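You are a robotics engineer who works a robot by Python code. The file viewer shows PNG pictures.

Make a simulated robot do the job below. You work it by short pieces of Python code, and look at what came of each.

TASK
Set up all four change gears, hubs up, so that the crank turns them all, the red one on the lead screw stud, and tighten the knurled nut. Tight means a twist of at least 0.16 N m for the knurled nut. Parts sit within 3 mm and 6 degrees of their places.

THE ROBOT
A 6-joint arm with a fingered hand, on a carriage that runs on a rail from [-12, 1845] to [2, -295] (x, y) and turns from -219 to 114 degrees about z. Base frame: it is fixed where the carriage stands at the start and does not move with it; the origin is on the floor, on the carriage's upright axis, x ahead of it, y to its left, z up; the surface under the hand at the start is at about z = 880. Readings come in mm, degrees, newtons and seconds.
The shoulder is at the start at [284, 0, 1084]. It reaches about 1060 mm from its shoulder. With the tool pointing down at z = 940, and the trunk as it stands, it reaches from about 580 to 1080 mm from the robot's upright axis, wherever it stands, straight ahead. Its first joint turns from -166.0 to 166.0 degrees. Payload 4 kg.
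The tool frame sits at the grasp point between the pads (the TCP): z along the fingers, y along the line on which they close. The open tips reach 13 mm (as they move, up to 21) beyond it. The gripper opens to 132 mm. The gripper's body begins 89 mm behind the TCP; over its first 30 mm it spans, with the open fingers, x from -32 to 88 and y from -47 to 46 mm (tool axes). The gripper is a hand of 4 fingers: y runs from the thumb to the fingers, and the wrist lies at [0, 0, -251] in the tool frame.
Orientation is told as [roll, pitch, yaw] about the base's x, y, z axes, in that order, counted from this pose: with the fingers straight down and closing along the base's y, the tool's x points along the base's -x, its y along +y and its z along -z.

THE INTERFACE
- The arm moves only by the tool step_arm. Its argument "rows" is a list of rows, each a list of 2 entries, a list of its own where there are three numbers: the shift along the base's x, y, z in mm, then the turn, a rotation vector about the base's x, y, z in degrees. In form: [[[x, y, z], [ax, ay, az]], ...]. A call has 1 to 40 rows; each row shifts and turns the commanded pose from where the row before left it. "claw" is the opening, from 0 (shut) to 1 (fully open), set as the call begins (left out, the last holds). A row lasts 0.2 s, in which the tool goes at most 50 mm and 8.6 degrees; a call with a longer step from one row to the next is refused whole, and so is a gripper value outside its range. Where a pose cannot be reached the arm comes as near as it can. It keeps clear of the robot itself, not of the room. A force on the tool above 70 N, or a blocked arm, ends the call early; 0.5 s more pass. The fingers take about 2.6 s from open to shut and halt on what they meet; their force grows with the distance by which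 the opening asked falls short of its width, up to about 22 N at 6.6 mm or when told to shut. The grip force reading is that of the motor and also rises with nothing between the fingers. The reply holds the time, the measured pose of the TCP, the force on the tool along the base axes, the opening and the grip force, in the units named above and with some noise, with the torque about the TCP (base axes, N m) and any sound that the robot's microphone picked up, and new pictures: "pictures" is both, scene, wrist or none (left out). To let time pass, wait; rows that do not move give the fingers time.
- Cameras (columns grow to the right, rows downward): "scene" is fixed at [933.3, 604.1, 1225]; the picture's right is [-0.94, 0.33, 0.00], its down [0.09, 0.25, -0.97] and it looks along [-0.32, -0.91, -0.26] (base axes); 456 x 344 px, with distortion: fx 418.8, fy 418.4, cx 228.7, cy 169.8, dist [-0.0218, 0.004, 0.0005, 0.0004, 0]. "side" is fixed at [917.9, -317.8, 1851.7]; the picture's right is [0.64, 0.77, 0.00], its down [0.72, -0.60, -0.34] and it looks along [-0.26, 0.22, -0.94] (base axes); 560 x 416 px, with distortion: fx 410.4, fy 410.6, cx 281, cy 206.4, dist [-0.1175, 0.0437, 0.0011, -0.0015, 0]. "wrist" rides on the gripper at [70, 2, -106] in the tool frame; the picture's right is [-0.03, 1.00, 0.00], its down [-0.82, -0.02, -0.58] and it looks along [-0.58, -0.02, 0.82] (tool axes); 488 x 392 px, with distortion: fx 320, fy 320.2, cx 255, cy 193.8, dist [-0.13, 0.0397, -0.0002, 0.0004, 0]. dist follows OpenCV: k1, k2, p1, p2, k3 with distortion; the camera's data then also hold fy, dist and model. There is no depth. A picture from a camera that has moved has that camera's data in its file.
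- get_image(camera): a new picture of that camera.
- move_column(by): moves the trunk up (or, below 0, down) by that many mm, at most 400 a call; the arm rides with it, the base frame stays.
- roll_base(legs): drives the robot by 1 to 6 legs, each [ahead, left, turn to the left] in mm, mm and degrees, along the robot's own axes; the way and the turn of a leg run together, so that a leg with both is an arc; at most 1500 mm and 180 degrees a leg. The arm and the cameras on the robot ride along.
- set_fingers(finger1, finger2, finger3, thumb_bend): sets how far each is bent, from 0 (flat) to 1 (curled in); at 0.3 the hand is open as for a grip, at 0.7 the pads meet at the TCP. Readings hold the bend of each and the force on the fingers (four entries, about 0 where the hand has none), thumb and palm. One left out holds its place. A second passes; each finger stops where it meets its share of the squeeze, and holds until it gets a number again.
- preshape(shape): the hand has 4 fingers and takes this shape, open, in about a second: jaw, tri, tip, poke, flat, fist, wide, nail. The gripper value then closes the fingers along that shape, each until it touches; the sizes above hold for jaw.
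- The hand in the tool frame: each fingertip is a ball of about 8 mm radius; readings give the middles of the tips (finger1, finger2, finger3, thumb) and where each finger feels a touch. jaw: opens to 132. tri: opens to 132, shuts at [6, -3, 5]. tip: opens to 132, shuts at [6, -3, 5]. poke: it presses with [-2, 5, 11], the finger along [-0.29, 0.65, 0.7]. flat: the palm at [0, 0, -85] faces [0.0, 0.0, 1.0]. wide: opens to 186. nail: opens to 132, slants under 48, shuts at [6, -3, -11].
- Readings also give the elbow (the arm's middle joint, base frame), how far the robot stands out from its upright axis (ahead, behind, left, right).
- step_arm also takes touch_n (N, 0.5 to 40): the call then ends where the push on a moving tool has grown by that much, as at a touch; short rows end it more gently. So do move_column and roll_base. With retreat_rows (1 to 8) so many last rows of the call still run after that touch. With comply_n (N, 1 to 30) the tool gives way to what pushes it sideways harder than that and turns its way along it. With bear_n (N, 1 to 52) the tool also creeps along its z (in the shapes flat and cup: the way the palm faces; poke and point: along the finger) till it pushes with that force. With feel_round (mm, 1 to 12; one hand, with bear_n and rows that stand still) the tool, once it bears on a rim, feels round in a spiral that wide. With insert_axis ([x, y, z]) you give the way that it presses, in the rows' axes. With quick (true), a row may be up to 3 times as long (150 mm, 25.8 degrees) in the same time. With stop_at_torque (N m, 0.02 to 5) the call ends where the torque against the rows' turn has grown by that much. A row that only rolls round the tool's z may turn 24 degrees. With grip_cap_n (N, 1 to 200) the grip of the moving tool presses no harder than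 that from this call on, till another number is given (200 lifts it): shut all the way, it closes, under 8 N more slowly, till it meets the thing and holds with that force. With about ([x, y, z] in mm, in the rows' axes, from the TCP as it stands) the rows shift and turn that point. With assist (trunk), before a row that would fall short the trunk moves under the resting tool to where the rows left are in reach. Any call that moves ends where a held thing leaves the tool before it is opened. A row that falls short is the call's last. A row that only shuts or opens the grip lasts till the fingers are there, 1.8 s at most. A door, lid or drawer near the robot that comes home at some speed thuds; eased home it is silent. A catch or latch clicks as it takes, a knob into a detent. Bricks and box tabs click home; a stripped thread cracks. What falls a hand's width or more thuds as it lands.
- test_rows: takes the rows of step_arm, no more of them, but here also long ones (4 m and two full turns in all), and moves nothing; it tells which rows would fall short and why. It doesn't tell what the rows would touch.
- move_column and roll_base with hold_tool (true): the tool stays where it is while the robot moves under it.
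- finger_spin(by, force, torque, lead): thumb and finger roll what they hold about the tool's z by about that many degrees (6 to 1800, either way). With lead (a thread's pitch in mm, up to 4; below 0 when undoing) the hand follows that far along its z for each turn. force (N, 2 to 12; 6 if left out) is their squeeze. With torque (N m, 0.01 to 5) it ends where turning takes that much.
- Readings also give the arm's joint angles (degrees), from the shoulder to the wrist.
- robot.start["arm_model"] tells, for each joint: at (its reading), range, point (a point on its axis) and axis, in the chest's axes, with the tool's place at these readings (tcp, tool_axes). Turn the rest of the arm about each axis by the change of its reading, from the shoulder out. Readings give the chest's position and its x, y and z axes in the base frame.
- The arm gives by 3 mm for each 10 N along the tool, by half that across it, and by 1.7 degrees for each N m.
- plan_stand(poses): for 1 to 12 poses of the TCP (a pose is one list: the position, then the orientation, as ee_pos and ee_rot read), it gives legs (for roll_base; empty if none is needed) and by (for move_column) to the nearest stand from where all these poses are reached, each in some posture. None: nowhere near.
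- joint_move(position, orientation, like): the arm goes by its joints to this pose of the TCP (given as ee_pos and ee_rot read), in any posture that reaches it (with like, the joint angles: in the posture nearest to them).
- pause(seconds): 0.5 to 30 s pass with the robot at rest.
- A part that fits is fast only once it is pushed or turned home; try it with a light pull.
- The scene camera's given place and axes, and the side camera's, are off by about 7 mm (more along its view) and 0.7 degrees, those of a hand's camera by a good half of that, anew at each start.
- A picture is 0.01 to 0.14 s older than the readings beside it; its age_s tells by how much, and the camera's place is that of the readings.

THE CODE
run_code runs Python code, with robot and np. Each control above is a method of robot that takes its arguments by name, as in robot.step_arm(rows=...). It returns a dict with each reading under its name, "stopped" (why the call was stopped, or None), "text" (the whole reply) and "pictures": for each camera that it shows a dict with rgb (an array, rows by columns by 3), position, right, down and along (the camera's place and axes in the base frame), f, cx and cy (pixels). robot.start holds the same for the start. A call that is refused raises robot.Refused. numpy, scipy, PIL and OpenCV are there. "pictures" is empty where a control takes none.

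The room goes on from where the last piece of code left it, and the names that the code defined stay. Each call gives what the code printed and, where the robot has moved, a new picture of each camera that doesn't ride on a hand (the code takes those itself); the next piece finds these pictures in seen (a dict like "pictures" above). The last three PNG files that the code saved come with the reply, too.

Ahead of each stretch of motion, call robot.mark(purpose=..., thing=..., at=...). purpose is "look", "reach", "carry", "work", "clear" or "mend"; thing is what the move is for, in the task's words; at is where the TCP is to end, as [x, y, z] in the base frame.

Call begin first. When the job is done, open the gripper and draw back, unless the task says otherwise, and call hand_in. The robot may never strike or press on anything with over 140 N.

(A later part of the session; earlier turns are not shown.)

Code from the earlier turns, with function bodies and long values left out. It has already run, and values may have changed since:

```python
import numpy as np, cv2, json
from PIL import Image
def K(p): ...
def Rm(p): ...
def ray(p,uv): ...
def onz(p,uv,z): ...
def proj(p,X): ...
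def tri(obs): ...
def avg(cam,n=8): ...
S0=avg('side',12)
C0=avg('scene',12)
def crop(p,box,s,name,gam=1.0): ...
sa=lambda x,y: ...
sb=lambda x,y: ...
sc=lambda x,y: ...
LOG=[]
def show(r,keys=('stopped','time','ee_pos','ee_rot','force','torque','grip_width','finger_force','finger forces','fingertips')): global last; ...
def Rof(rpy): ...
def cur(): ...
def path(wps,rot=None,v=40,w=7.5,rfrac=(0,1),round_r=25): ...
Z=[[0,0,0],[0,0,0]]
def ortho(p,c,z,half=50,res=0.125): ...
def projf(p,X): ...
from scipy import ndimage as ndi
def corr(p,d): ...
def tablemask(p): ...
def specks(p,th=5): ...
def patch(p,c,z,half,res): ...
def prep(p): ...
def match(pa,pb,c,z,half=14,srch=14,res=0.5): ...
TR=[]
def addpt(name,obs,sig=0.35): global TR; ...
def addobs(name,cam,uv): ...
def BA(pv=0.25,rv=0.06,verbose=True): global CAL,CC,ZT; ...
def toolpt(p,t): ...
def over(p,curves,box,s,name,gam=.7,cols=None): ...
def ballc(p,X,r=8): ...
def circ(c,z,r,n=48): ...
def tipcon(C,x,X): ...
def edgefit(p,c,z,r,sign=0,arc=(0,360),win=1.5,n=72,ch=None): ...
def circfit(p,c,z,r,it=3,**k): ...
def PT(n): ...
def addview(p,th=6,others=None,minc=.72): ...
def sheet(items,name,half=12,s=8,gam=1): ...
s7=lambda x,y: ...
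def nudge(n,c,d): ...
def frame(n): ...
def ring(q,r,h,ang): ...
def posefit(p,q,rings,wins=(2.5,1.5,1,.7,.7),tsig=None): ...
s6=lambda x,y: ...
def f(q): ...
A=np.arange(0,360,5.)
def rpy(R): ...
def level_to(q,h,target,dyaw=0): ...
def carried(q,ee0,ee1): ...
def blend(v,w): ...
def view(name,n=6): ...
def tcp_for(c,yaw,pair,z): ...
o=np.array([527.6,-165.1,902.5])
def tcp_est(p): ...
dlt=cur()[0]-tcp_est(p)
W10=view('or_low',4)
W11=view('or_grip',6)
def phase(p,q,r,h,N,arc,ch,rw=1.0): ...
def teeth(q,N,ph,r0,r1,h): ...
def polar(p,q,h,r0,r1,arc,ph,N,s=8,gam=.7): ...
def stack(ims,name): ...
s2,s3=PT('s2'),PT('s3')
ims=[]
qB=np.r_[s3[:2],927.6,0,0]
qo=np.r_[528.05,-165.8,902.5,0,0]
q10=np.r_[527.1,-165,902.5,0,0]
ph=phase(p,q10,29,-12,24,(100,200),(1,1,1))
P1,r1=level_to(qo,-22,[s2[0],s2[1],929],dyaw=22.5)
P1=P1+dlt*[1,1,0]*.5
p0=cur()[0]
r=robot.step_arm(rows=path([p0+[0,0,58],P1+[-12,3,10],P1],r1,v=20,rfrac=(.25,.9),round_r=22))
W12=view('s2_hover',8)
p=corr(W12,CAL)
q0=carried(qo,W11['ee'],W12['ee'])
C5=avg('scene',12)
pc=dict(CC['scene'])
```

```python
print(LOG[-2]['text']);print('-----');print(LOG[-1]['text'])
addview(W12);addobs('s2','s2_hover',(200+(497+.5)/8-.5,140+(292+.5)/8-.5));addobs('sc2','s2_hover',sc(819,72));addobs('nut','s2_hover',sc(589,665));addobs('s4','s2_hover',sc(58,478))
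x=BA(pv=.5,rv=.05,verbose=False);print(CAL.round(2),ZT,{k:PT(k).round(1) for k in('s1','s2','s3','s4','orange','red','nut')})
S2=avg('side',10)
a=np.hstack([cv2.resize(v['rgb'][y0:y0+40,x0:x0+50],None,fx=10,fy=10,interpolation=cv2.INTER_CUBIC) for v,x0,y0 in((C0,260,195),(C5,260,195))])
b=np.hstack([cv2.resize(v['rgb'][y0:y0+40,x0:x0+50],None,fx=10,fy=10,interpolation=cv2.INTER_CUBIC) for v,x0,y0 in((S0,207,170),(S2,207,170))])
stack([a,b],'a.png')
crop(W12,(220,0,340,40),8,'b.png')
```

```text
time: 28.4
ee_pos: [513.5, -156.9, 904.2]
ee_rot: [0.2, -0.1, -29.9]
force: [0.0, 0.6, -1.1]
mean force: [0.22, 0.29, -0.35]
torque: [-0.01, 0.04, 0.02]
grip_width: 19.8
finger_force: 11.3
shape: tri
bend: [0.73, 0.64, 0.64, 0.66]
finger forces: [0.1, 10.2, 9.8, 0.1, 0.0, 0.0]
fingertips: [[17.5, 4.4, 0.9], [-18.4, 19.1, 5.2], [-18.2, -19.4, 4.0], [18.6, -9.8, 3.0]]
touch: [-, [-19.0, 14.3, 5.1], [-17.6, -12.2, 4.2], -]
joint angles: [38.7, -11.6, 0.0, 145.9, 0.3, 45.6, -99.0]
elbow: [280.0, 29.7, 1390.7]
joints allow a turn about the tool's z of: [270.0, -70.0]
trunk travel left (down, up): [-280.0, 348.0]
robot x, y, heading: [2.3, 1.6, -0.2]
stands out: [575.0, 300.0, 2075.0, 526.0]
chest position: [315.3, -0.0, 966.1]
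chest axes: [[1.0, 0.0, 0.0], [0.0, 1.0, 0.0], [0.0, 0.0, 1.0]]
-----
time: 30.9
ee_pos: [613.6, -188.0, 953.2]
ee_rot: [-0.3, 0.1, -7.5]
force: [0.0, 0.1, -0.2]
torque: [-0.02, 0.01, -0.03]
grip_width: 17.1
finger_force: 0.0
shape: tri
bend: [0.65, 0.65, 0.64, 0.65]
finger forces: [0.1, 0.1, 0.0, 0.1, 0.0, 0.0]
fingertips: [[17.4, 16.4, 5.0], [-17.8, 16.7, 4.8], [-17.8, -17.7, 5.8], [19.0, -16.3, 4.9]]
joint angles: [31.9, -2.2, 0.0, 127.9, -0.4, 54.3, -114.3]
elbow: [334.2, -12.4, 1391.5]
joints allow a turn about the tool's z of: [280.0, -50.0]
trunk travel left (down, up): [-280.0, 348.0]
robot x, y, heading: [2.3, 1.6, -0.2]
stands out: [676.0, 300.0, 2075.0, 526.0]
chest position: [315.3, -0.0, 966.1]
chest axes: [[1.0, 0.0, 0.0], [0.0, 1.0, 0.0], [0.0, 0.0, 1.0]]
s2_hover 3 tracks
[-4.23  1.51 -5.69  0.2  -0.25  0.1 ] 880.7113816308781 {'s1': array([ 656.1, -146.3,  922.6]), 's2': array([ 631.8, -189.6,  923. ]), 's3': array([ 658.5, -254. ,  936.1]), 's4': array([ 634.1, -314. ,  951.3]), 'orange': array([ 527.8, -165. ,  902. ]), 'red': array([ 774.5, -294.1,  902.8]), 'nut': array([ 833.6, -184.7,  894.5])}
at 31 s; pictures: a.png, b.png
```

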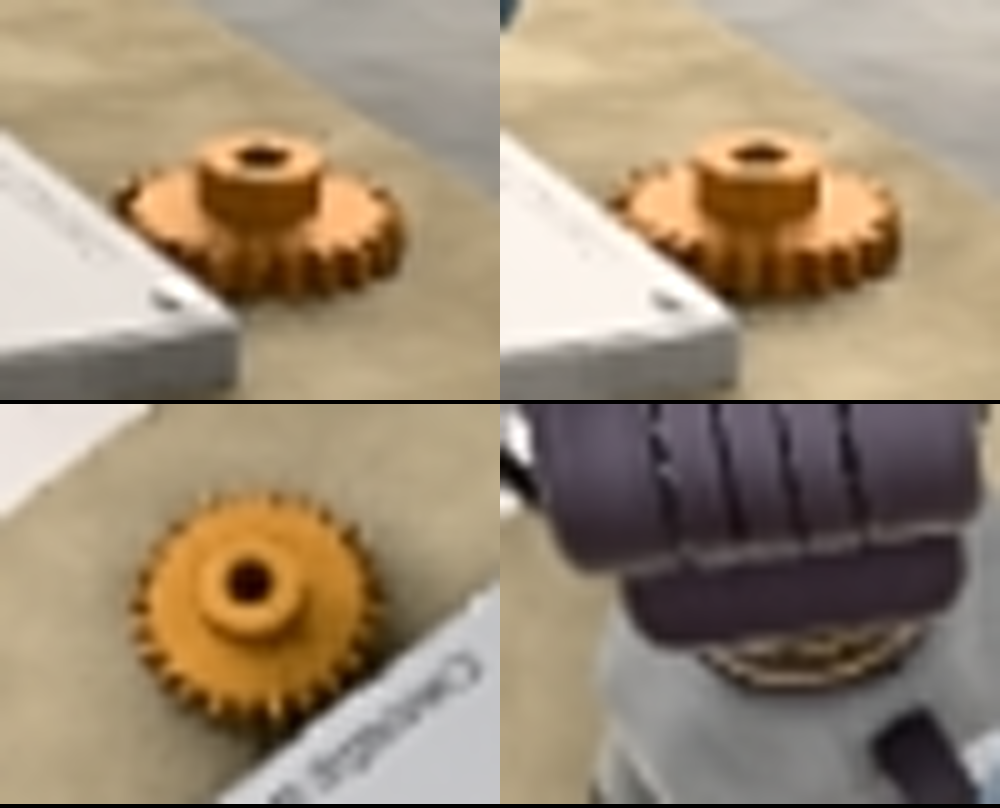

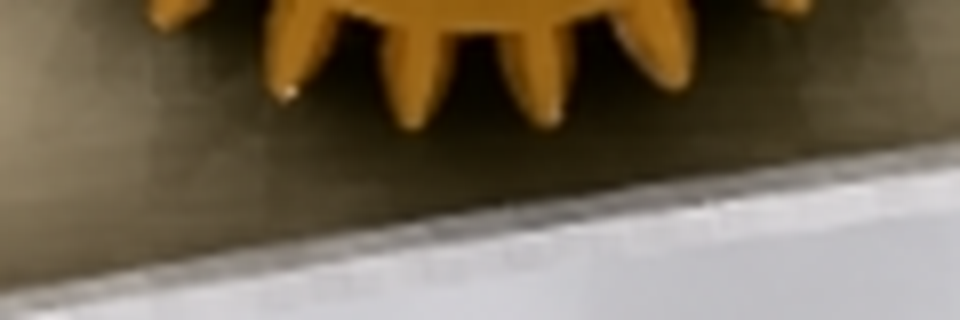

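```python
o=np.array([528.0,-165.6,902.4])
T=tcp_for(o,-140,1,904)
robot.mark(purpose='mend',thing='orange change gear',at=T.tolist())
rows=path([T+[15,0,50],T+[0,0,18]],[0,0,-140],rfrac=(0,.92),v=25,w=8.3)
print(len(rows),robot.test_rows(rows=rows)['text'].split('\n')[0])
r=robot.step_arm(rows=rows,claw=0.29);show(r)
W13=view('or_hover2',8);p=corr(W13,CAL)
print(circfit(p,o,o[2],6.5,sign=1),circfit(p,o,o[2],13.8),circfit(p,o,o[2]-12,26.7,arc=(-50,130)),tcp_est(p))
crop(W13,(0,0,488,392),2,'c.png',.9)
```

```text
18 every row is in reach
stopped: None | time: 34.8 | ee_pos: [514.5, -175.7, 921.8] | ee_rot: [0.1, 0.1, -139.9] | force: [0.1, 0.0, 0.2] | torque: [0.03, 0.0, 0.02] | grip_width: 38.7 | finger_force: 0.0 | finger forces: [0.1, 0.0, 0.0, 0.0, 0.0, 0.1] | fingertips: [[18.0, 26.9, 5.6], [-18.7, 27.3, 5.2], [-17.7, -27.4, 4.5], [18.7, -26.7, 4.8]]
(array([ 528.54950445, -164.5972181 ,  902.4       ]), np.float64(6.288074552366211), np.float64(0.2117536493304515)) (array([ 528.74535285, -164.47431011,  902.4       ]), np.float64(13.489337438311212), np.float64(0.13719135452260112)) (array([ 528.06427114, -164.94587044,  890.4       ]), np.float64(26.634789051297915), np.float64(0.0764101387209628)) [ 514.6622174  -175.66346413  921.66921711]
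at 35 s; pictures: scene, side, c.png
```

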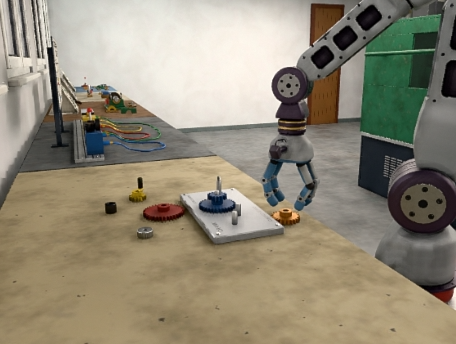

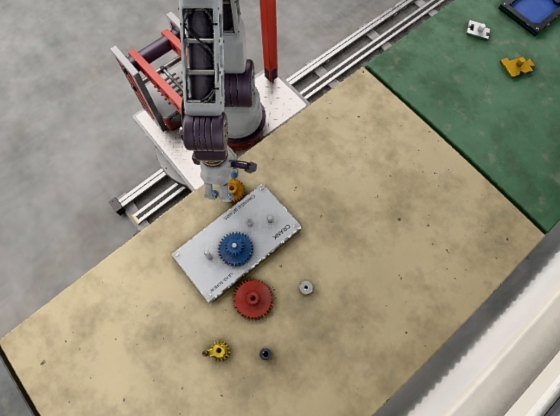

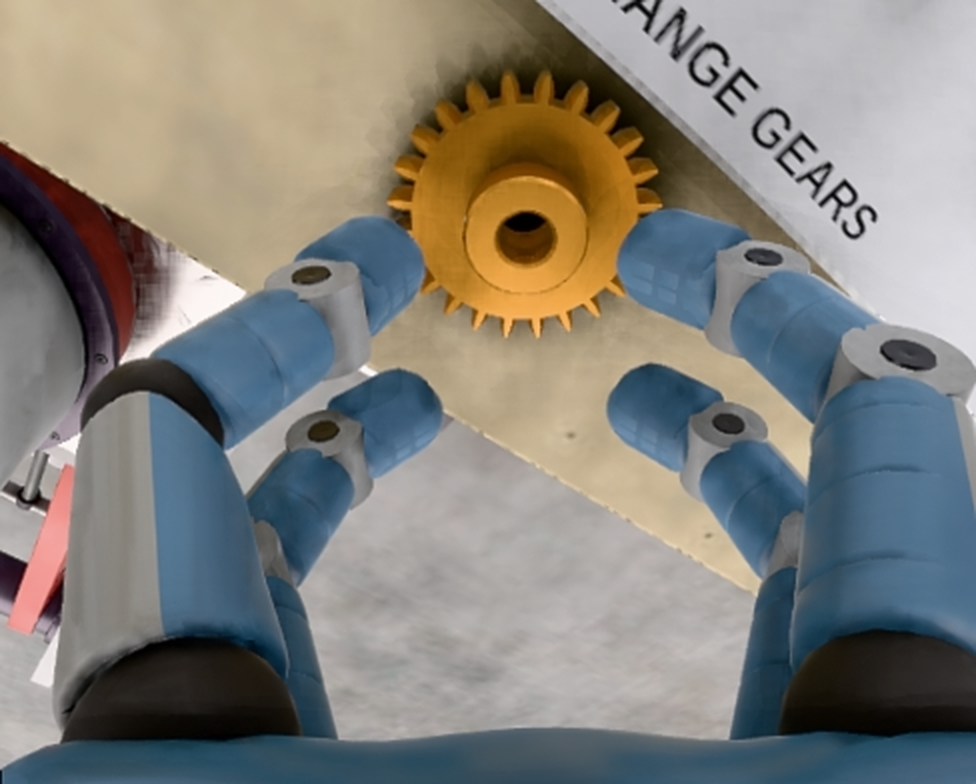

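```python
oc=np.array([528.3,-164.8,902.2])
T=tcp_for(oc,-139.9,1,903.5);d=T-cur()[0];print(d)
r=robot.step_arm(rows=[[[d[0]/2,d[1]/2,d[2]*.35],[0,0,0]]]*2+[[[0,0,d[2]*.2],[0,0,0]],[[0,0,d[2]*.1],[0,0,0]]],claw=0.26);show(r);print(r.get('touch'))
r=robot.step_arm(rows=[Z],claw=0.0,grip_cap_n=18);show(r);print(r.get('touch'))
W14=view('or_grip2',6);p=corr(W14,CAL)
print(circfit(p,oc,o[2],6.5,sign=1),circfit(p,oc,o[2],13.8),circfit(p,oc,o[2]-12,26.7,arc=(-20,100)),tcp_est(p))
crop(W14,(130,30,400,260),4,'c.png',.9)
crop(avg('scene',12),(255,175,325,235),14,'a.png',.8)
```

```text
[  0.03141478  -0.69422534 -18.3       ]
stopped: None | time: 36.0 | ee_pos: [514.2, -176.7, 905.1] | ee_rot: [0.1, 0.1, -139.8] | force: [-0.3, 0.8, 2.6] | torque: [0.06, 0.0, 0.01] | grip_width: 33.0 | finger_force: 0.1 | finger forces: [0.8, 0.0, 0.0, 0.0, 2.6, 0.1] | fingertips: [[18.4, 24.6, 5.5], [-17.8, 24.7, 4.7], [-18.5, -24.9, 5.6], [18.6, -25.9, 6.3]]
[[18.0, 24.3, 14.7], None, None, [16.3, -27.5, 14.1]]
stopped: None | time: 36.8 | ee_pos: [514.4, -176.9, 905.1] | ee_rot: [0.2, 0.2, -139.8] | force: [0.1, -0.9, 2.9] | torque: [0.07, -0.07, 0.01] | grip_width: 22.7 | finger_force: 0.1 | finger forces: [1.7, 0.0, 0.0, 0.1, 2.2, 0.0] | fingertips: [[18.3, 21.4, 4.5], [-18.2, 17.0, 5.9], [-18.3, -17.1, 5.7], [18.5, -21.2, 4.8]]
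[[17.6, 18.6, 11.0], None, None, [15.6, -21.3, 14.3]]
(array([ 527.95422553, -164.87281126,  902.4       ]), np.float64(6.878680712843418), np.float64(0.07725741764040128)) (array([ 528.59041781, -164.30344565,  902.4       ]), np.float64(13.576050128074296), np.float64(0.13424735771075813)) (array([ 527.55686196, -165.01964853,  890.4       ]), np.float64(27.28849572188527), np.float64(0.0752239481235506)) [ 514.89332645 -176.35280268  905.04094761]
at 37 s; pictures: scene, side, c.png, a.png
```

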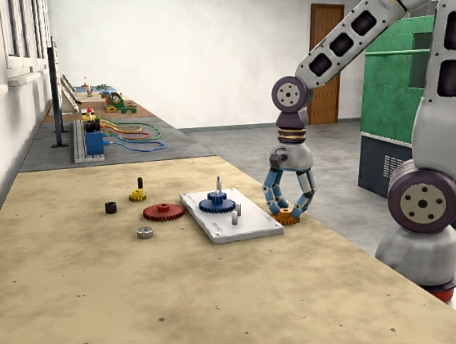

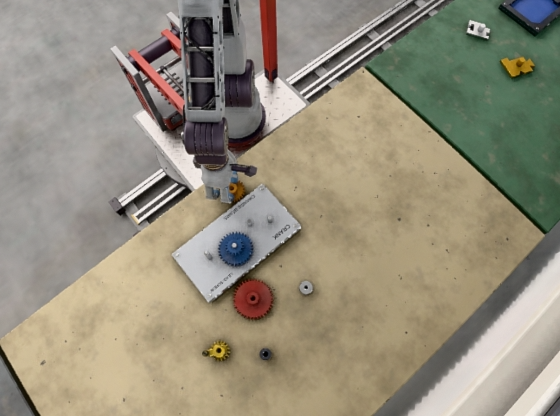

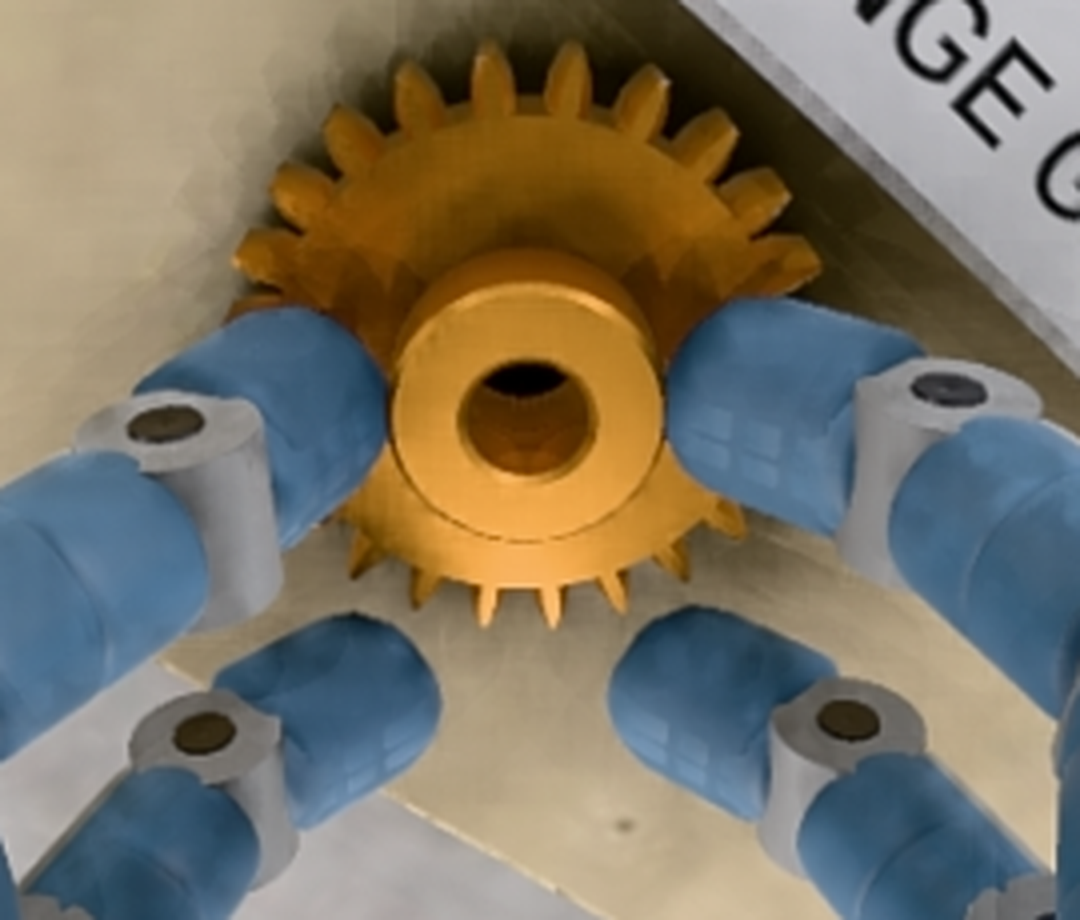

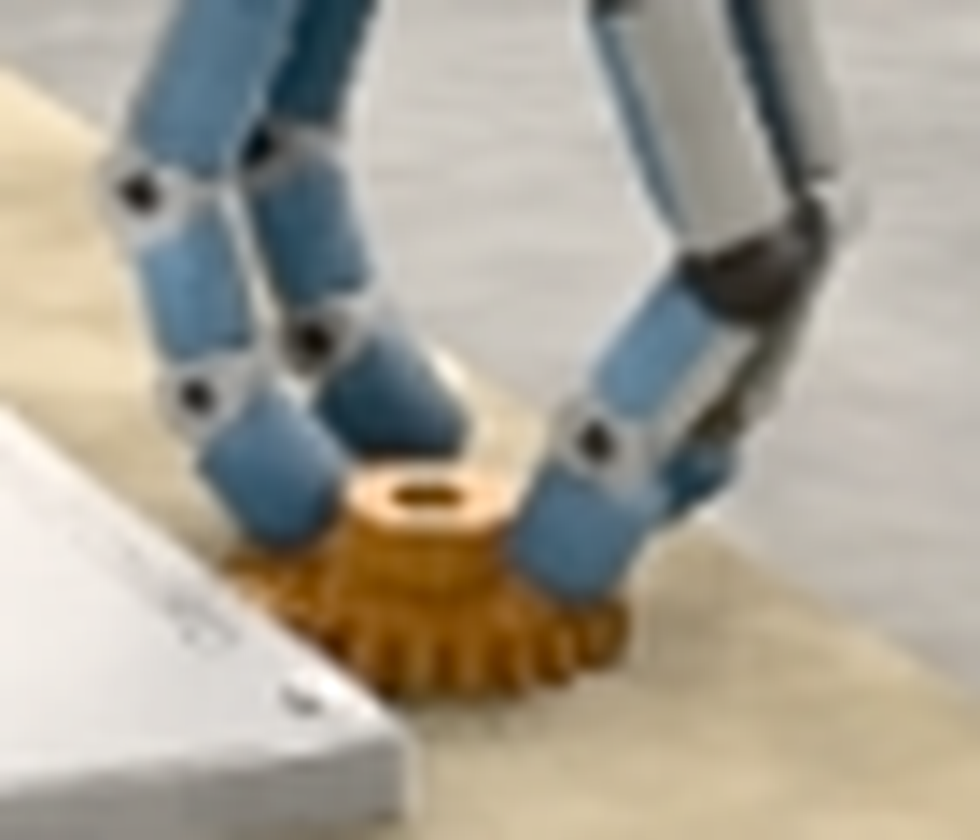

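```python
r=robot.step_arm(rows=[Z]*5,claw=0.0);show(r);print(r.get('touch'),r.get('bend'))
W14=view('or_grip2b',6);p=corr(W14,CAL)
crop(W14,(130,30,400,260),4,'c.png',.9)
```

```text
stopped: None | time: 37.9 | ee_pos: [514.4, -176.7, 902.5] | ee_rot: [0.1, 0.0, -139.8] | force: [-0.4, -0.3, 1.3] | torque: [0.03, 0.0, -0.04] | grip_width: 15.9 | finger_force: 18.8 | finger forces: [15.8, 0.1, 0.0, 0.0, 16.2, 0.0] | fingertips: [[17.8, 19.6, 3.0], [-17.9, 4.5, 3.5], [-18.1, -4.7, 4.0], [18.9, -17.9, 3.5]]
[[19.4, 13.7, 3.7], None, None, [17.6, -14.6, 5.9]] [0.64, 0.72, 0.71, 0.63]
at 38 s; pictures: scene, side, c.png
```

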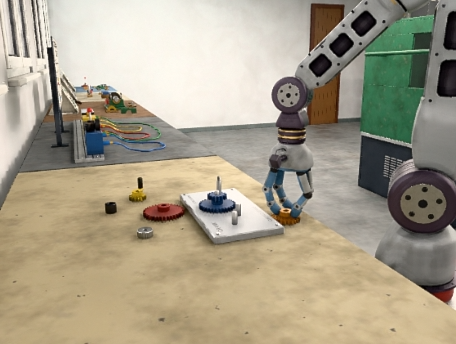

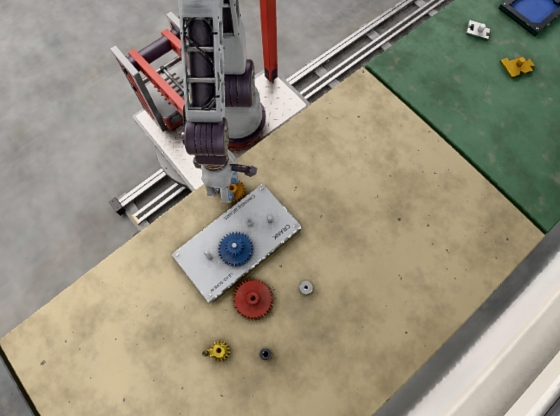

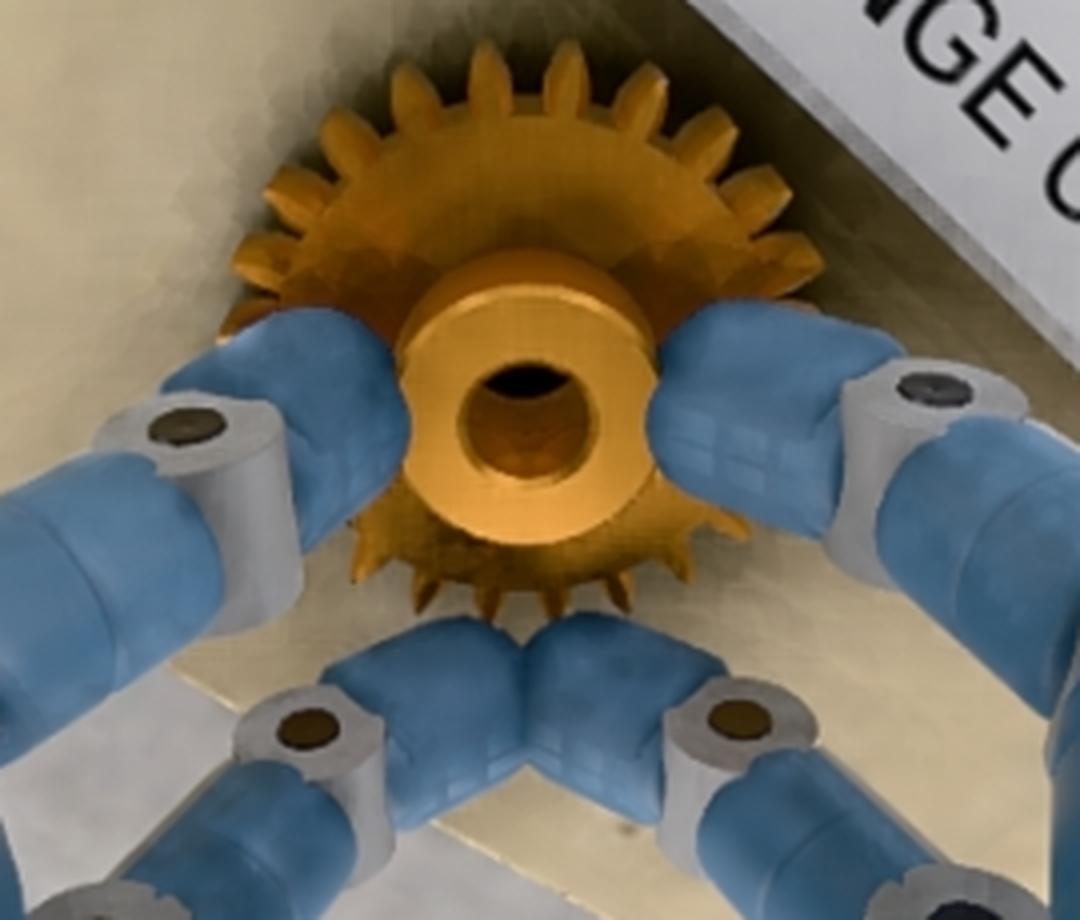

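```python
robot.mark(purpose='carry',thing='orange change gear',at=[613.9,-191.8,918])
r=robot.step_arm(rows=[[[0,0,d],[0,0,0]] for d in(2,3,5,6,6)]);show(r);print(r.get('touch'),r.get('bend'))
W15=view('or_lift',6);p=corr(W15,CAL)
crop(W15,(130,30,400,260),4,'c.png',.9)
crop(avg('scene',12),(255,170,325,230),14,'a.png',.8)
```

```text
stopped: None | time: 39.3 | ee_pos: [514.4, -177.2, 924.6] | ee_rot: [0.2, 0.0, -139.8] | force: [-0.4, -0.4, -2.3] | torque: [-0.03, 0.06, 0.02] | grip_width: 15.9 | finger_force: 17.8 | finger forces: [15.4, 0.1, 0.0, 0.0, 15.4, 0.0] | fingertips: [[17.8, 19.6, 3.0], [-17.9, 4.5, 3.5], [-18.1, -4.7, 4.0], [18.9, -17.9, 3.5]]
[[18.6, 14.4, 3.9], None, None, [17.6, -12.3, 4.3]] [0.64, 0.72, 0.71, 0.63]
at 39 s; pictures: scene, side, c.png, a.png
```

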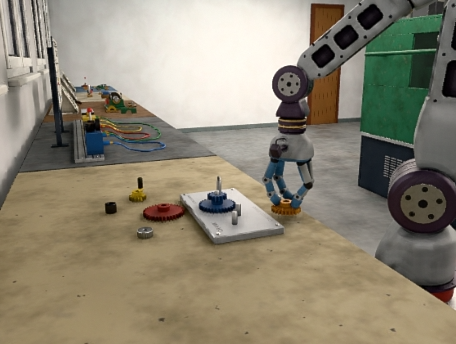

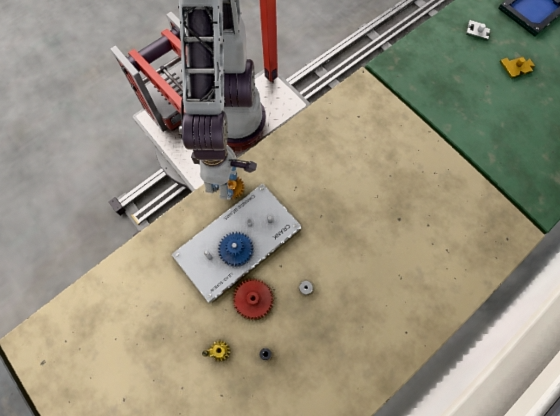

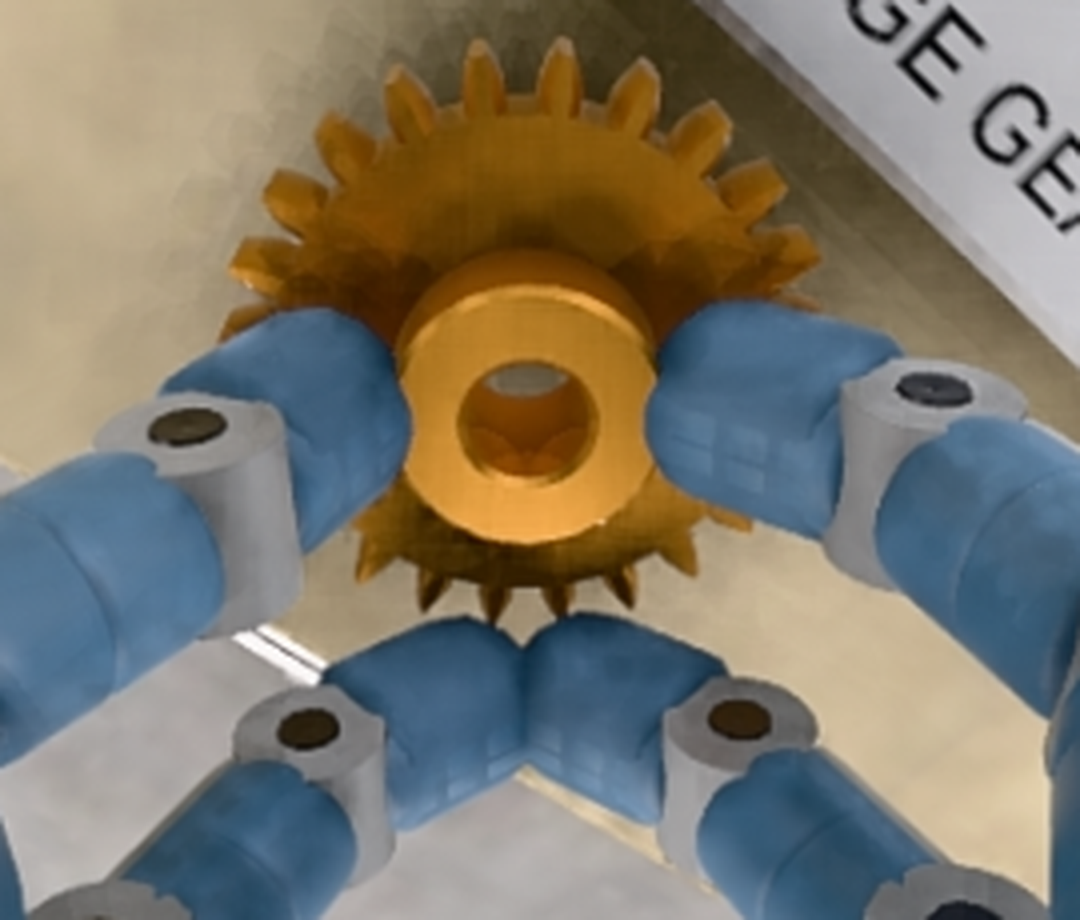

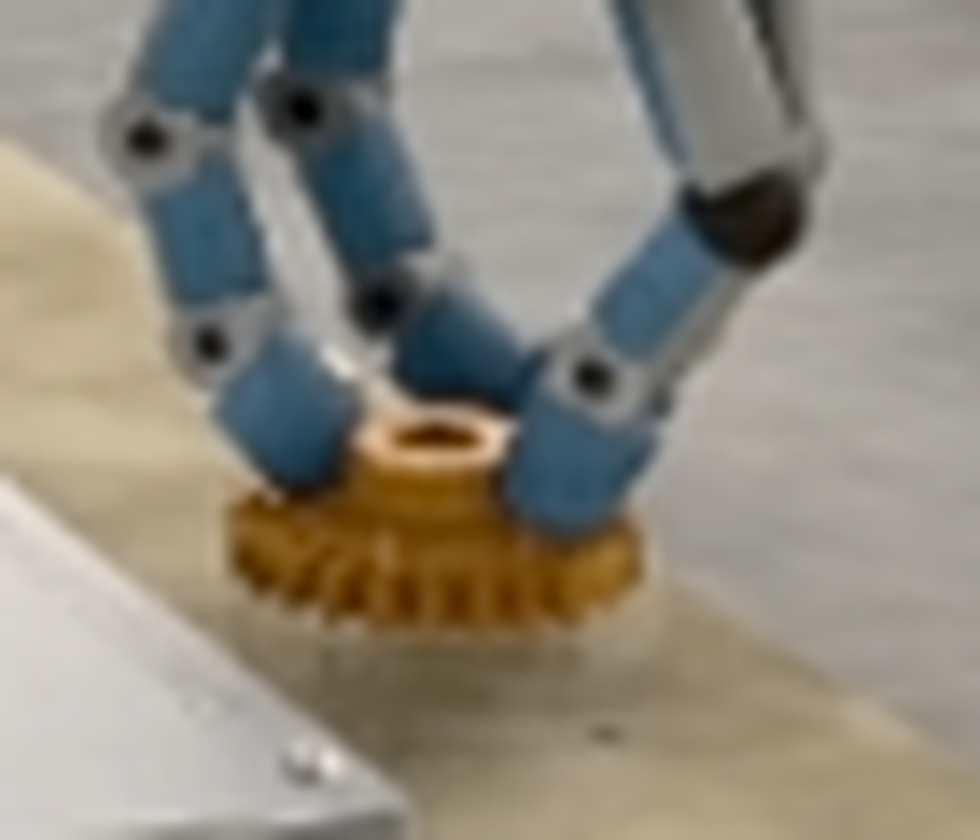

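```python
p=corr(W14,CAL)
for hh in (-11,-12):
    RO=[(6.9,0,(0,360),0),(13.6,0,(-20,100),0),(13.9,-.3,(160,280),-1),(26.65,hh,(-20,100),0),(26.65,hh,(190,250),0)]
    print(hh,posefit(p,[528.2,-164.7,902.3,0,0],RO,wins=(1,.7,.5,.5)))
p=corr(W15,CAL)
q,e,n=posefit(p,[528.2,-165,924.4,0,0],RO,wins=(1,.7,.5,.5));print(q.round(3),e,n,tcp_est(p))
over(p,[ring(q,6.9,0,A),ring(q,13.6,0,A),ring(q,26.65,-12,A),ring(q,26.65,-22,A),ring(q,6.2,-22,A)],(170,30,360,200),6,'b.png',.9)
ph=phase(p,q,29,-12,24,(-20,100),(1,0,-1));ph2=phase(p,q,28.5,-12,24,(185,255),(1,0,-1));print(ph,ph2)
stack([polar(p,q,-12,22,36,(-20,100),ph[0],24,gam=.8),polar(p,q,-12,22,36,(170,270),ph[0],24,gam=.8)],'a.png')
# blue phase again, from the empty-handed view over the second stud
pp=CC['s2_hover'];s3=PT('s3');qB=np.r_[s3[:2],927.6,0,0]
Image.fromarray(polar(pp,qB,-22,30,46,(20,200),4.5,32,s=6,gam=.6)).save('c.png')
```

```text
-11 (array([ 5.28282486e+02, -1.64554252e+02,  9.01635327e+02,  3.55316860e-02,
       -2.28529218e-02]), np.float64(0.12851221990804795), 142)
-12 (array([ 5.28031384e+02, -1.64446950e+02,  9.01029839e+02,  2.43497687e-02,
        2.53313990e-02]), np.float64(0.10688494433832574), 145)
[ 5.28182e+02 -1.65475e+02  9.23146e+02 -8.00000e-03 -8.00000e-03] 0.08331596730574908 156 [ 514.9017763  -177.06454633  924.87408339]
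(np.float64(2.733219330014149), np.float64(0.4043566425038917)) (np.float64(4.769402229603269), np.float64(0.134399716686433))
at 39 s; pictures: b.png, a.png, c.png
```

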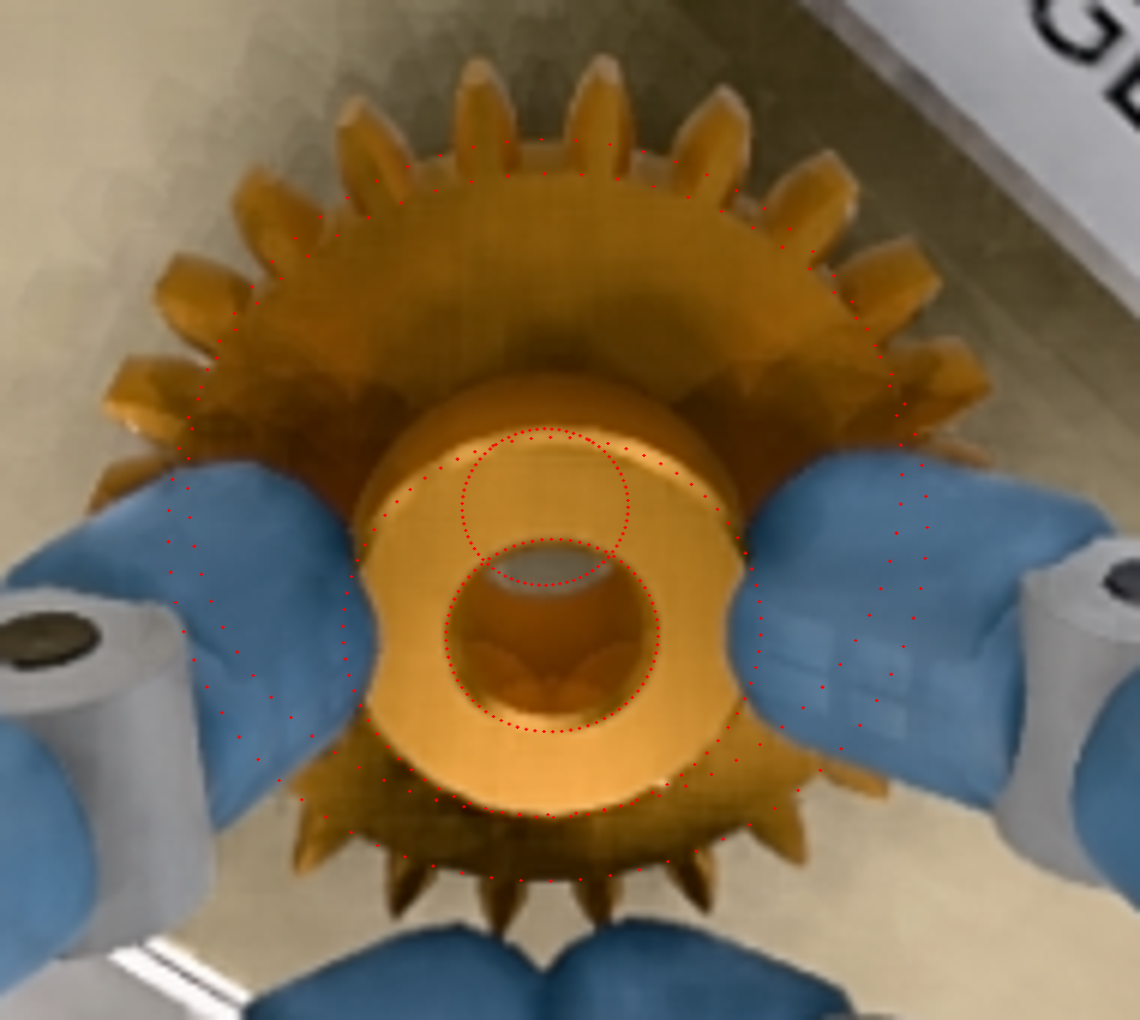

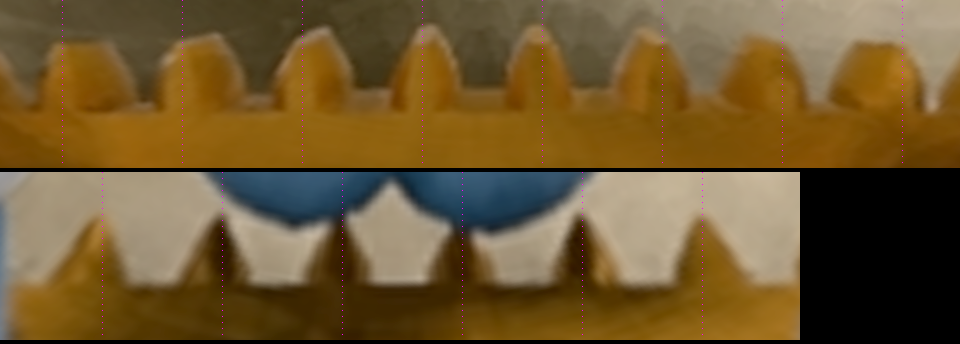

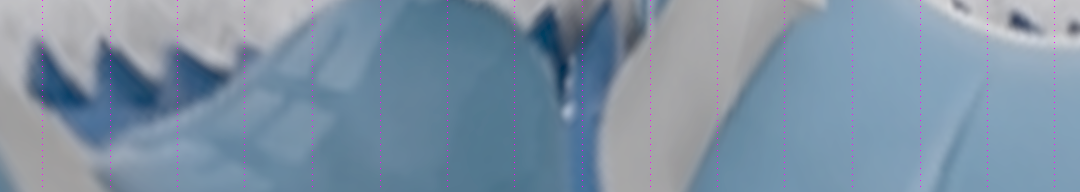

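```python
p=corr(W15,CAL);zt=924.3
cs=[circfit(p,q,zt,6.9,win=.6),circfit(p,q,zt-.3,13.9,win=.6),circfit(p,q,zt-11.5,26.65,win=.6,arc=(-20,260))];print(cs)
qo=np.r_[np.mean([c[0][:2] for c in cs],0),zt,0,0];dl=cur()[0]-tcp_est(p);print(qo,dl)
qo[:3]+=dl   # in the frame of the tool reading
s2=PT('s2')
P1,r1=level_to(qo,-21.7,[s2[0],s2[1],928],dyaw=-52.3);print(P1,r1)
p0=cur()[0]
r=robot.step_arm(rows=path([p0+[3,0,34],P1+[-12,2,9],P1],r1,v=18,w=6,rfrac=(.1,.9),round_r=20));show(r);print(r.get('touch'))
W16=view('s2_hover2',8);addview(W16);p=CC['s2_hover2']
q0=carried(qo,W15['ee'],W16['ee']);print(q0)
zt=q0[2]+(tcp_est(p)-cur()[0])[2]
print([circfit(p,q0,zt,6.9,win=.8),circfit(p,q0,zt-.3,13.9,win=.8),circfit(p,q0,zt-11.5,26.65,win=.8)])
over(p,[ring(q0,6.9,0,A),ring(q0,26.65,-11.5,A)]+teeth(qB,32,4.2,37,42,-22)+[circ(PT('s1'),PT('s1')[2],4.5),circ(PT('s4'),PT('s4')[2],3.5)],(0,0,488,392),2,'c.png',.9)
C6=avg('scene',12);pc=dict(CC['scene']);pc['rgb']=C6['rgb']
over(pc,[ring(q0,30,-12,A),ring(q0,30,-22,A),circ(s2,895.6,6)],(195,160,275,240),12,'a.png',.7)
```

```text
[(array([ 528.53568371, -165.13909114,  924.3       ]), np.float64(6.862966062198361), np.float64(0.03159354276220494)), (array([ 528.87956757, -164.87856763,  924.        ]), np.float64(13.568103443003176), np.float64(0.07315575907940008)), (array([ 528.42333216, -164.82835066,  912.8       ]), np.float64(26.62548646212489), np.float64(0.09746356948956958))]
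[ 528.61286115 -164.94866981  924.3           0.            0.        ] [-0.5017763  -0.13545367 -0.27408339]
[ 613.80313717 -186.19960223  950.27408339] [  0.2   0.  167.9]
stopped: None | time: 41.9 | ee_pos: [613.6, -186.4, 950.8] | ee_rot: [0.2, -0.1, 167.8] | force: [0.2, -0.2, -1.8] | torque: [-0.02, 0.09, -0.03] | grip_width: 15.9 | finger_force: 18.6 | finger forces: [15.3, 0.1, 0.0, 0.0, 15.4, 0.0] | fingertips: [[17.8, 19.6, 3.0], [-17.9, 4.5, 3.5], [-18.1, -4.7, 4.0], [18.9, -17.9, 3.5]]
[[18.8, 13.9, 4.0], None, None, [18.9, -12.7, 3.9]]
s2_hover2 2 tracks
[ 6.31564029e+02 -1.89870489e+02  9.50193991e+02  1.70591428e-03
 -3.68831723e-04]
[(array([ 631.96748676, -189.61188429,  949.91531773]), np.float64(6.843240768512437), np.float64(0.03591453392096877)), (array([ 632.35023231, -189.65988487,  949.61531773]), np.float64(13.588856156522212), np.float64(0.07225991670632048)), (array([ 631.47283336, -189.81529278,  938.41531773]), np.float64(26.988849418342053), np.float64(0.2785925766124713))]
at 42 s; pictures: scene, side, c.png, a.png
```

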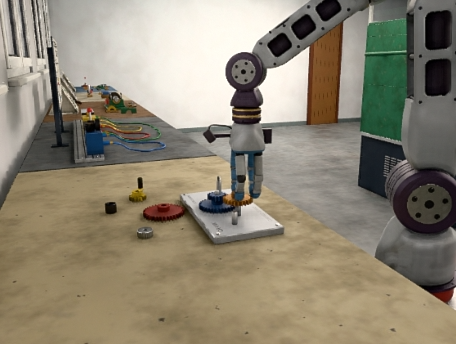

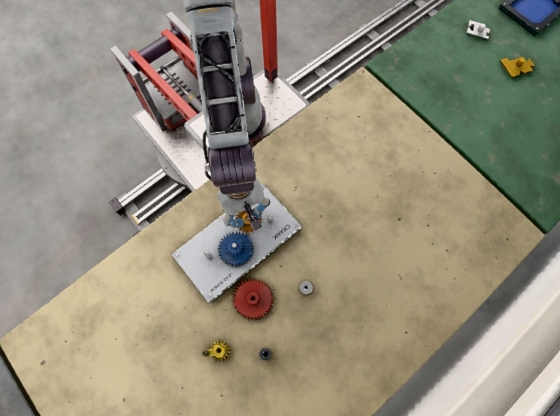

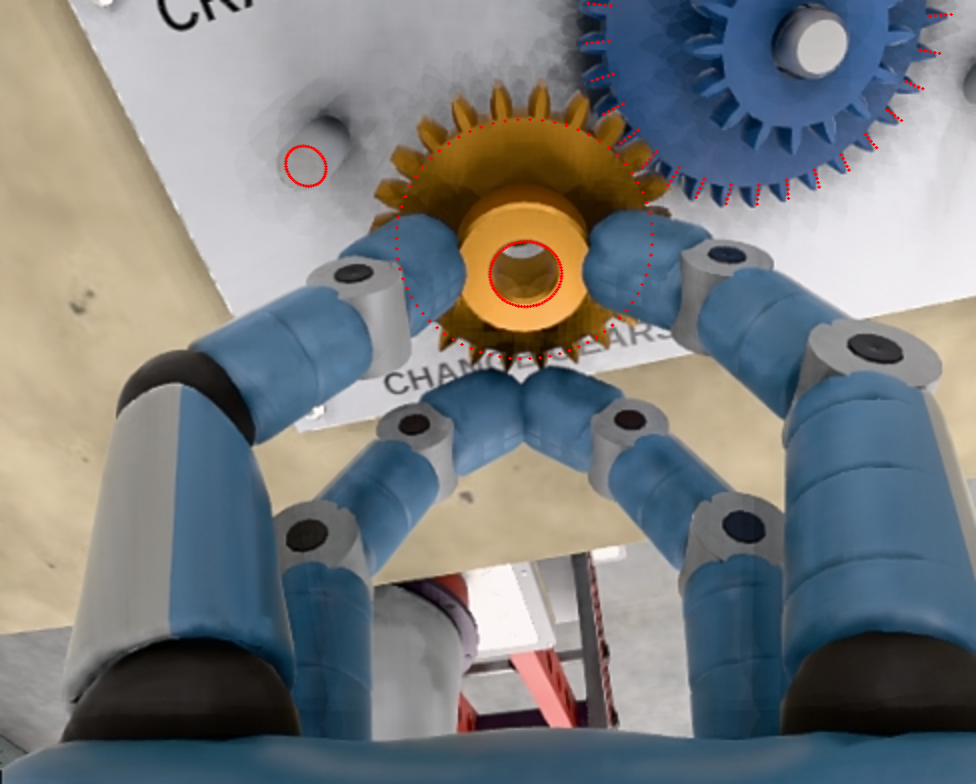

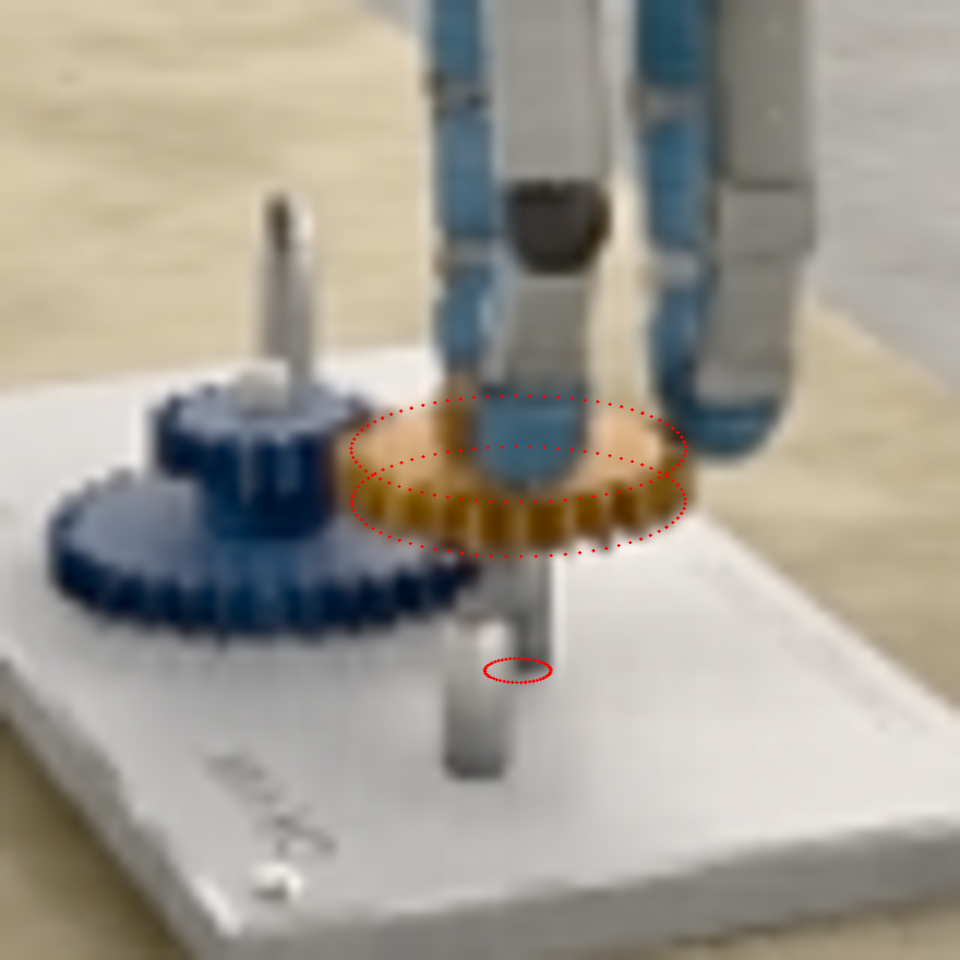

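```python
p=CC['s2_hover2']
c3=circfit(p,PT('s3'),PT('s3')[2],4.6,win=1.2);print(c3)
addobs('s3','s2_hover2',projf(p,c3[0])[0]);addobs('s1','s2_hover2',sc(304,167))
nudge('s3','s3_down',(0.3,1.0))
x=BA(pv=.5,rv=.05,verbose=False);print(CAL.round(2),ZT,{k:PT(k).round(1) for k in('s1','s2','s3','s4')})
sheet([(c,uv) for t in TR if t.get('name') in('s1','s2','s3') for c,uv in t['obs'].items() if c in('s2_hover2','s3_down','s2_hover')],'b.png',half=20,s=5)
p=CC['s2_hover2'];s2,s3=PT('s2'),PT('s3');zt=q0[2]+(tcp_est(p)-cur()[0])[2]
cs=[circfit(p,q0,zt,6.9,win=.8),circfit(p,q0,zt-.3,13.9,win=.8),circfit(p,q0,zt-11.5,26.65,win=.5)];print(cs)
qo2=np.r_[np.mean([c[0][:2] for c in cs],0),zt,0,0]
cb=circfit(p,s3,927.6,16.6,win=1);print('blue',cb);qB=np.r_[cb[0],0,0]
pb=phase(p,qB,38.5,-22,32,(140,240),(1,1,1));po=phase(p,qo2,29,-11.5,24,(-35,45),(1,0,-1));print(pb,po)
al=np.degrees(np.arctan2(*(s3-s2)[1::-1]));print(al,((po[0]-al)/15+(pb[0]-al-180)/11.25)%1)
stack([polar(p,qB,-22,32,46,(60,240),pb[0],32,s=6),polar(p,qo2,-11.5,22,36,(-80,50),po[0],24,gam=.8)],'a.png')
```

```text
(array([ 658.22312895, -252.63443554,  936.14020174]), np.float64(4.725021800686568), np.float64(0.00980431105641033))
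[-4.13  1.52 -5.96  0.21 -0.28  0.12] 880.9887651198974 {'s1': array([ 656. , -146.4,  922.7]), 's2': array([ 631.8, -189.4,  923.2]), 's3': array([ 658.6, -253.1,  937.1]), 's4': array([ 634.2, -313.7,  951.5])}
[(array([ 631.98463719, -190.28516338,  950.02697259]), np.float64(6.856469840633568), np.float64(0.039334555359957335)), (array([ 632.37661628, -190.33478727,  949.72697259]), np.float64(13.609926032487452), np.float64(0.06441724534939741)), (array([ 631.7921911 , -190.08724725,  938.52697259]), np.float64(26.836972779131713), np.float64(0.19491470063908878))]
blue (array([ 658.0035421 , -253.70273302,  927.6       ]), np.float64(16.64110582512871), np.float64(0.09338386909483098))
(np.float64(8.187635441281499), np.float64(0.4103472941571287)) (np.float64(9.489097673899913), np.float64(0.45939471799699927))
-67.21018280134909 0.8153136532504295
at 42 s; pictures: b.png, a.png
```

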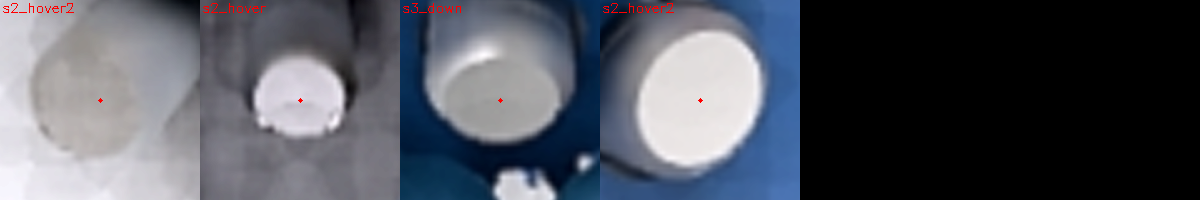

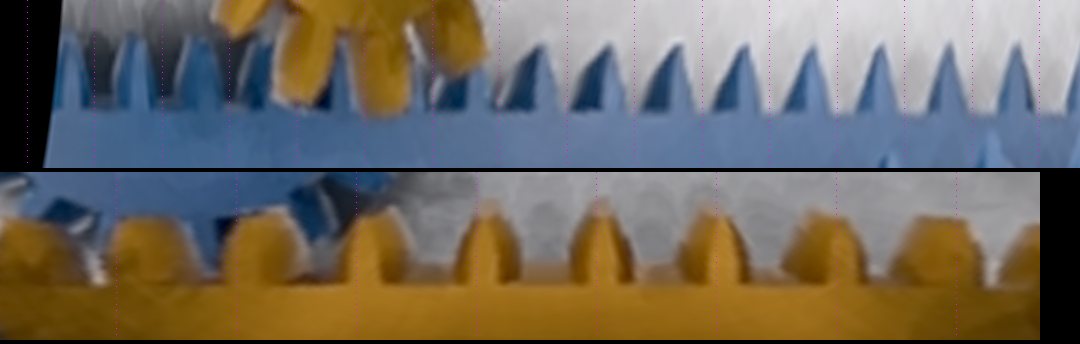

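```python
nudge('s1','s2_hover2',(-3.2,1));nudge('s2','s2_hover',(0,-.6))
x=BA(pv=.6,rv=.05,verbose=False);print(CAL.round(2),ZT,{k:PT(k).round(1) for k in('s1','s2','s3','s4')})
for t in TR:
    if t.get('name') in('s1','s2','s3'): print(t['name'],{c:(projf(CC[c],t['X'])[0]-uv).round(1).tolist() for c,uv in t['obs'].items()})
p=CC['s2_hover2'];s2=PT('s2');zt=q0[2]+(tcp_est(p)-cur()[0])[2]
cs=[circfit(p,q0,zt,6.9,win=1),circfit(p,q0,zt-.3,13.9,win=1),circfit(p,q0,zt-11.5,26.65,win=.8)]
g=np.mean([c[0][:2] for c in cs],0);d=s2[:2]-g;print(g,d)
assert np.abs(d).max()<2.5
rows=[[[d[0],d[1],-2.5],[0,0,0]]]+[[[0,0,-3],[0,0,0]]]*2+[[[0,0,-4.5],[0,0,0]]]*3+[[[0,0,-3],[0,0,0]]]*3+[[[0,0,-1.5],[0,0,0]]]*3
r=robot.step_arm(rows=rows,touch_n=5);show(r);print(r.get('touch'))
W17=view('s2_down',6)
crop(W17,(100,0,488,260),3,'c.png',.8)
crop(avg('scene',12),(195,170,275,240),12,'a.png',.7)
```

```text
[-4.07  1.52 -6.03  0.2  -0.28  0.13] 880.9924474202119 {'s1': array([ 656. , -145.6,  923.1]), 's2': array([ 631.6, -189.2,  923.3]), 's3': array([ 658.5, -253.5,  936.9]), 's4': array([ 634.2, -313.5,  951.6])}
s1 {'side': [0.1, -0.5], 'scene': [-0.0, 0.2], 'w0': [-1.0, 0.2], 'w1': [0.5, -0.1], 'or_hover': [0.5, 0.1], 's2_hover2': [0.4, -0.0]}
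s2 {'side': [-0.2, 0.0], 'scene': [-0.0, -0.1], 'w0': [0.5, 0.1], 'or_hover': [-0.1, 0.1], 's2_hover': [-0.0, -0.1]}
s3 {'side': [-0.1, -0.1], 'scene': [0.2, -0.0], 's3_app': [-0.3, 0.2], 'w1': [-0.2, 0.4], 's3_down': [-0.1, -0.3], 's2_hover2': [0.0, -0.2]}
[ 632.14273518 -190.49919061] [-0.55386981  1.29089176]
stopped: stopped in row 12: the force on the tool changed by as much as was asked; the commanded pose now lies on the row's line, as far along as the tool got | time: 44.8 | ee_pos: [613.8, -185.5, 919.9] | ee_rot: [0.2, 0.0, 167.8] | force: [-0.6, -0.6, -1.4] | torque: [0.01, 0.01, -0.01] | grip_width: 15.9 | finger_force: 18.1 | finger forces: [16.0, 0.0, 0.0, 0.0, 16.0, 0.0] | fingertips: [[17.8, 19.6, 3.0], [-17.9, 4.5, 3.5], [-18.1, -4.7, 4.0], [18.9, -17.9, 3.5]]
[[18.6, 14.8, 4.2], None, None, [17.5, -13.0, 4.0]]
at 45 s; pictures: scene, side, c.png, a.png
```

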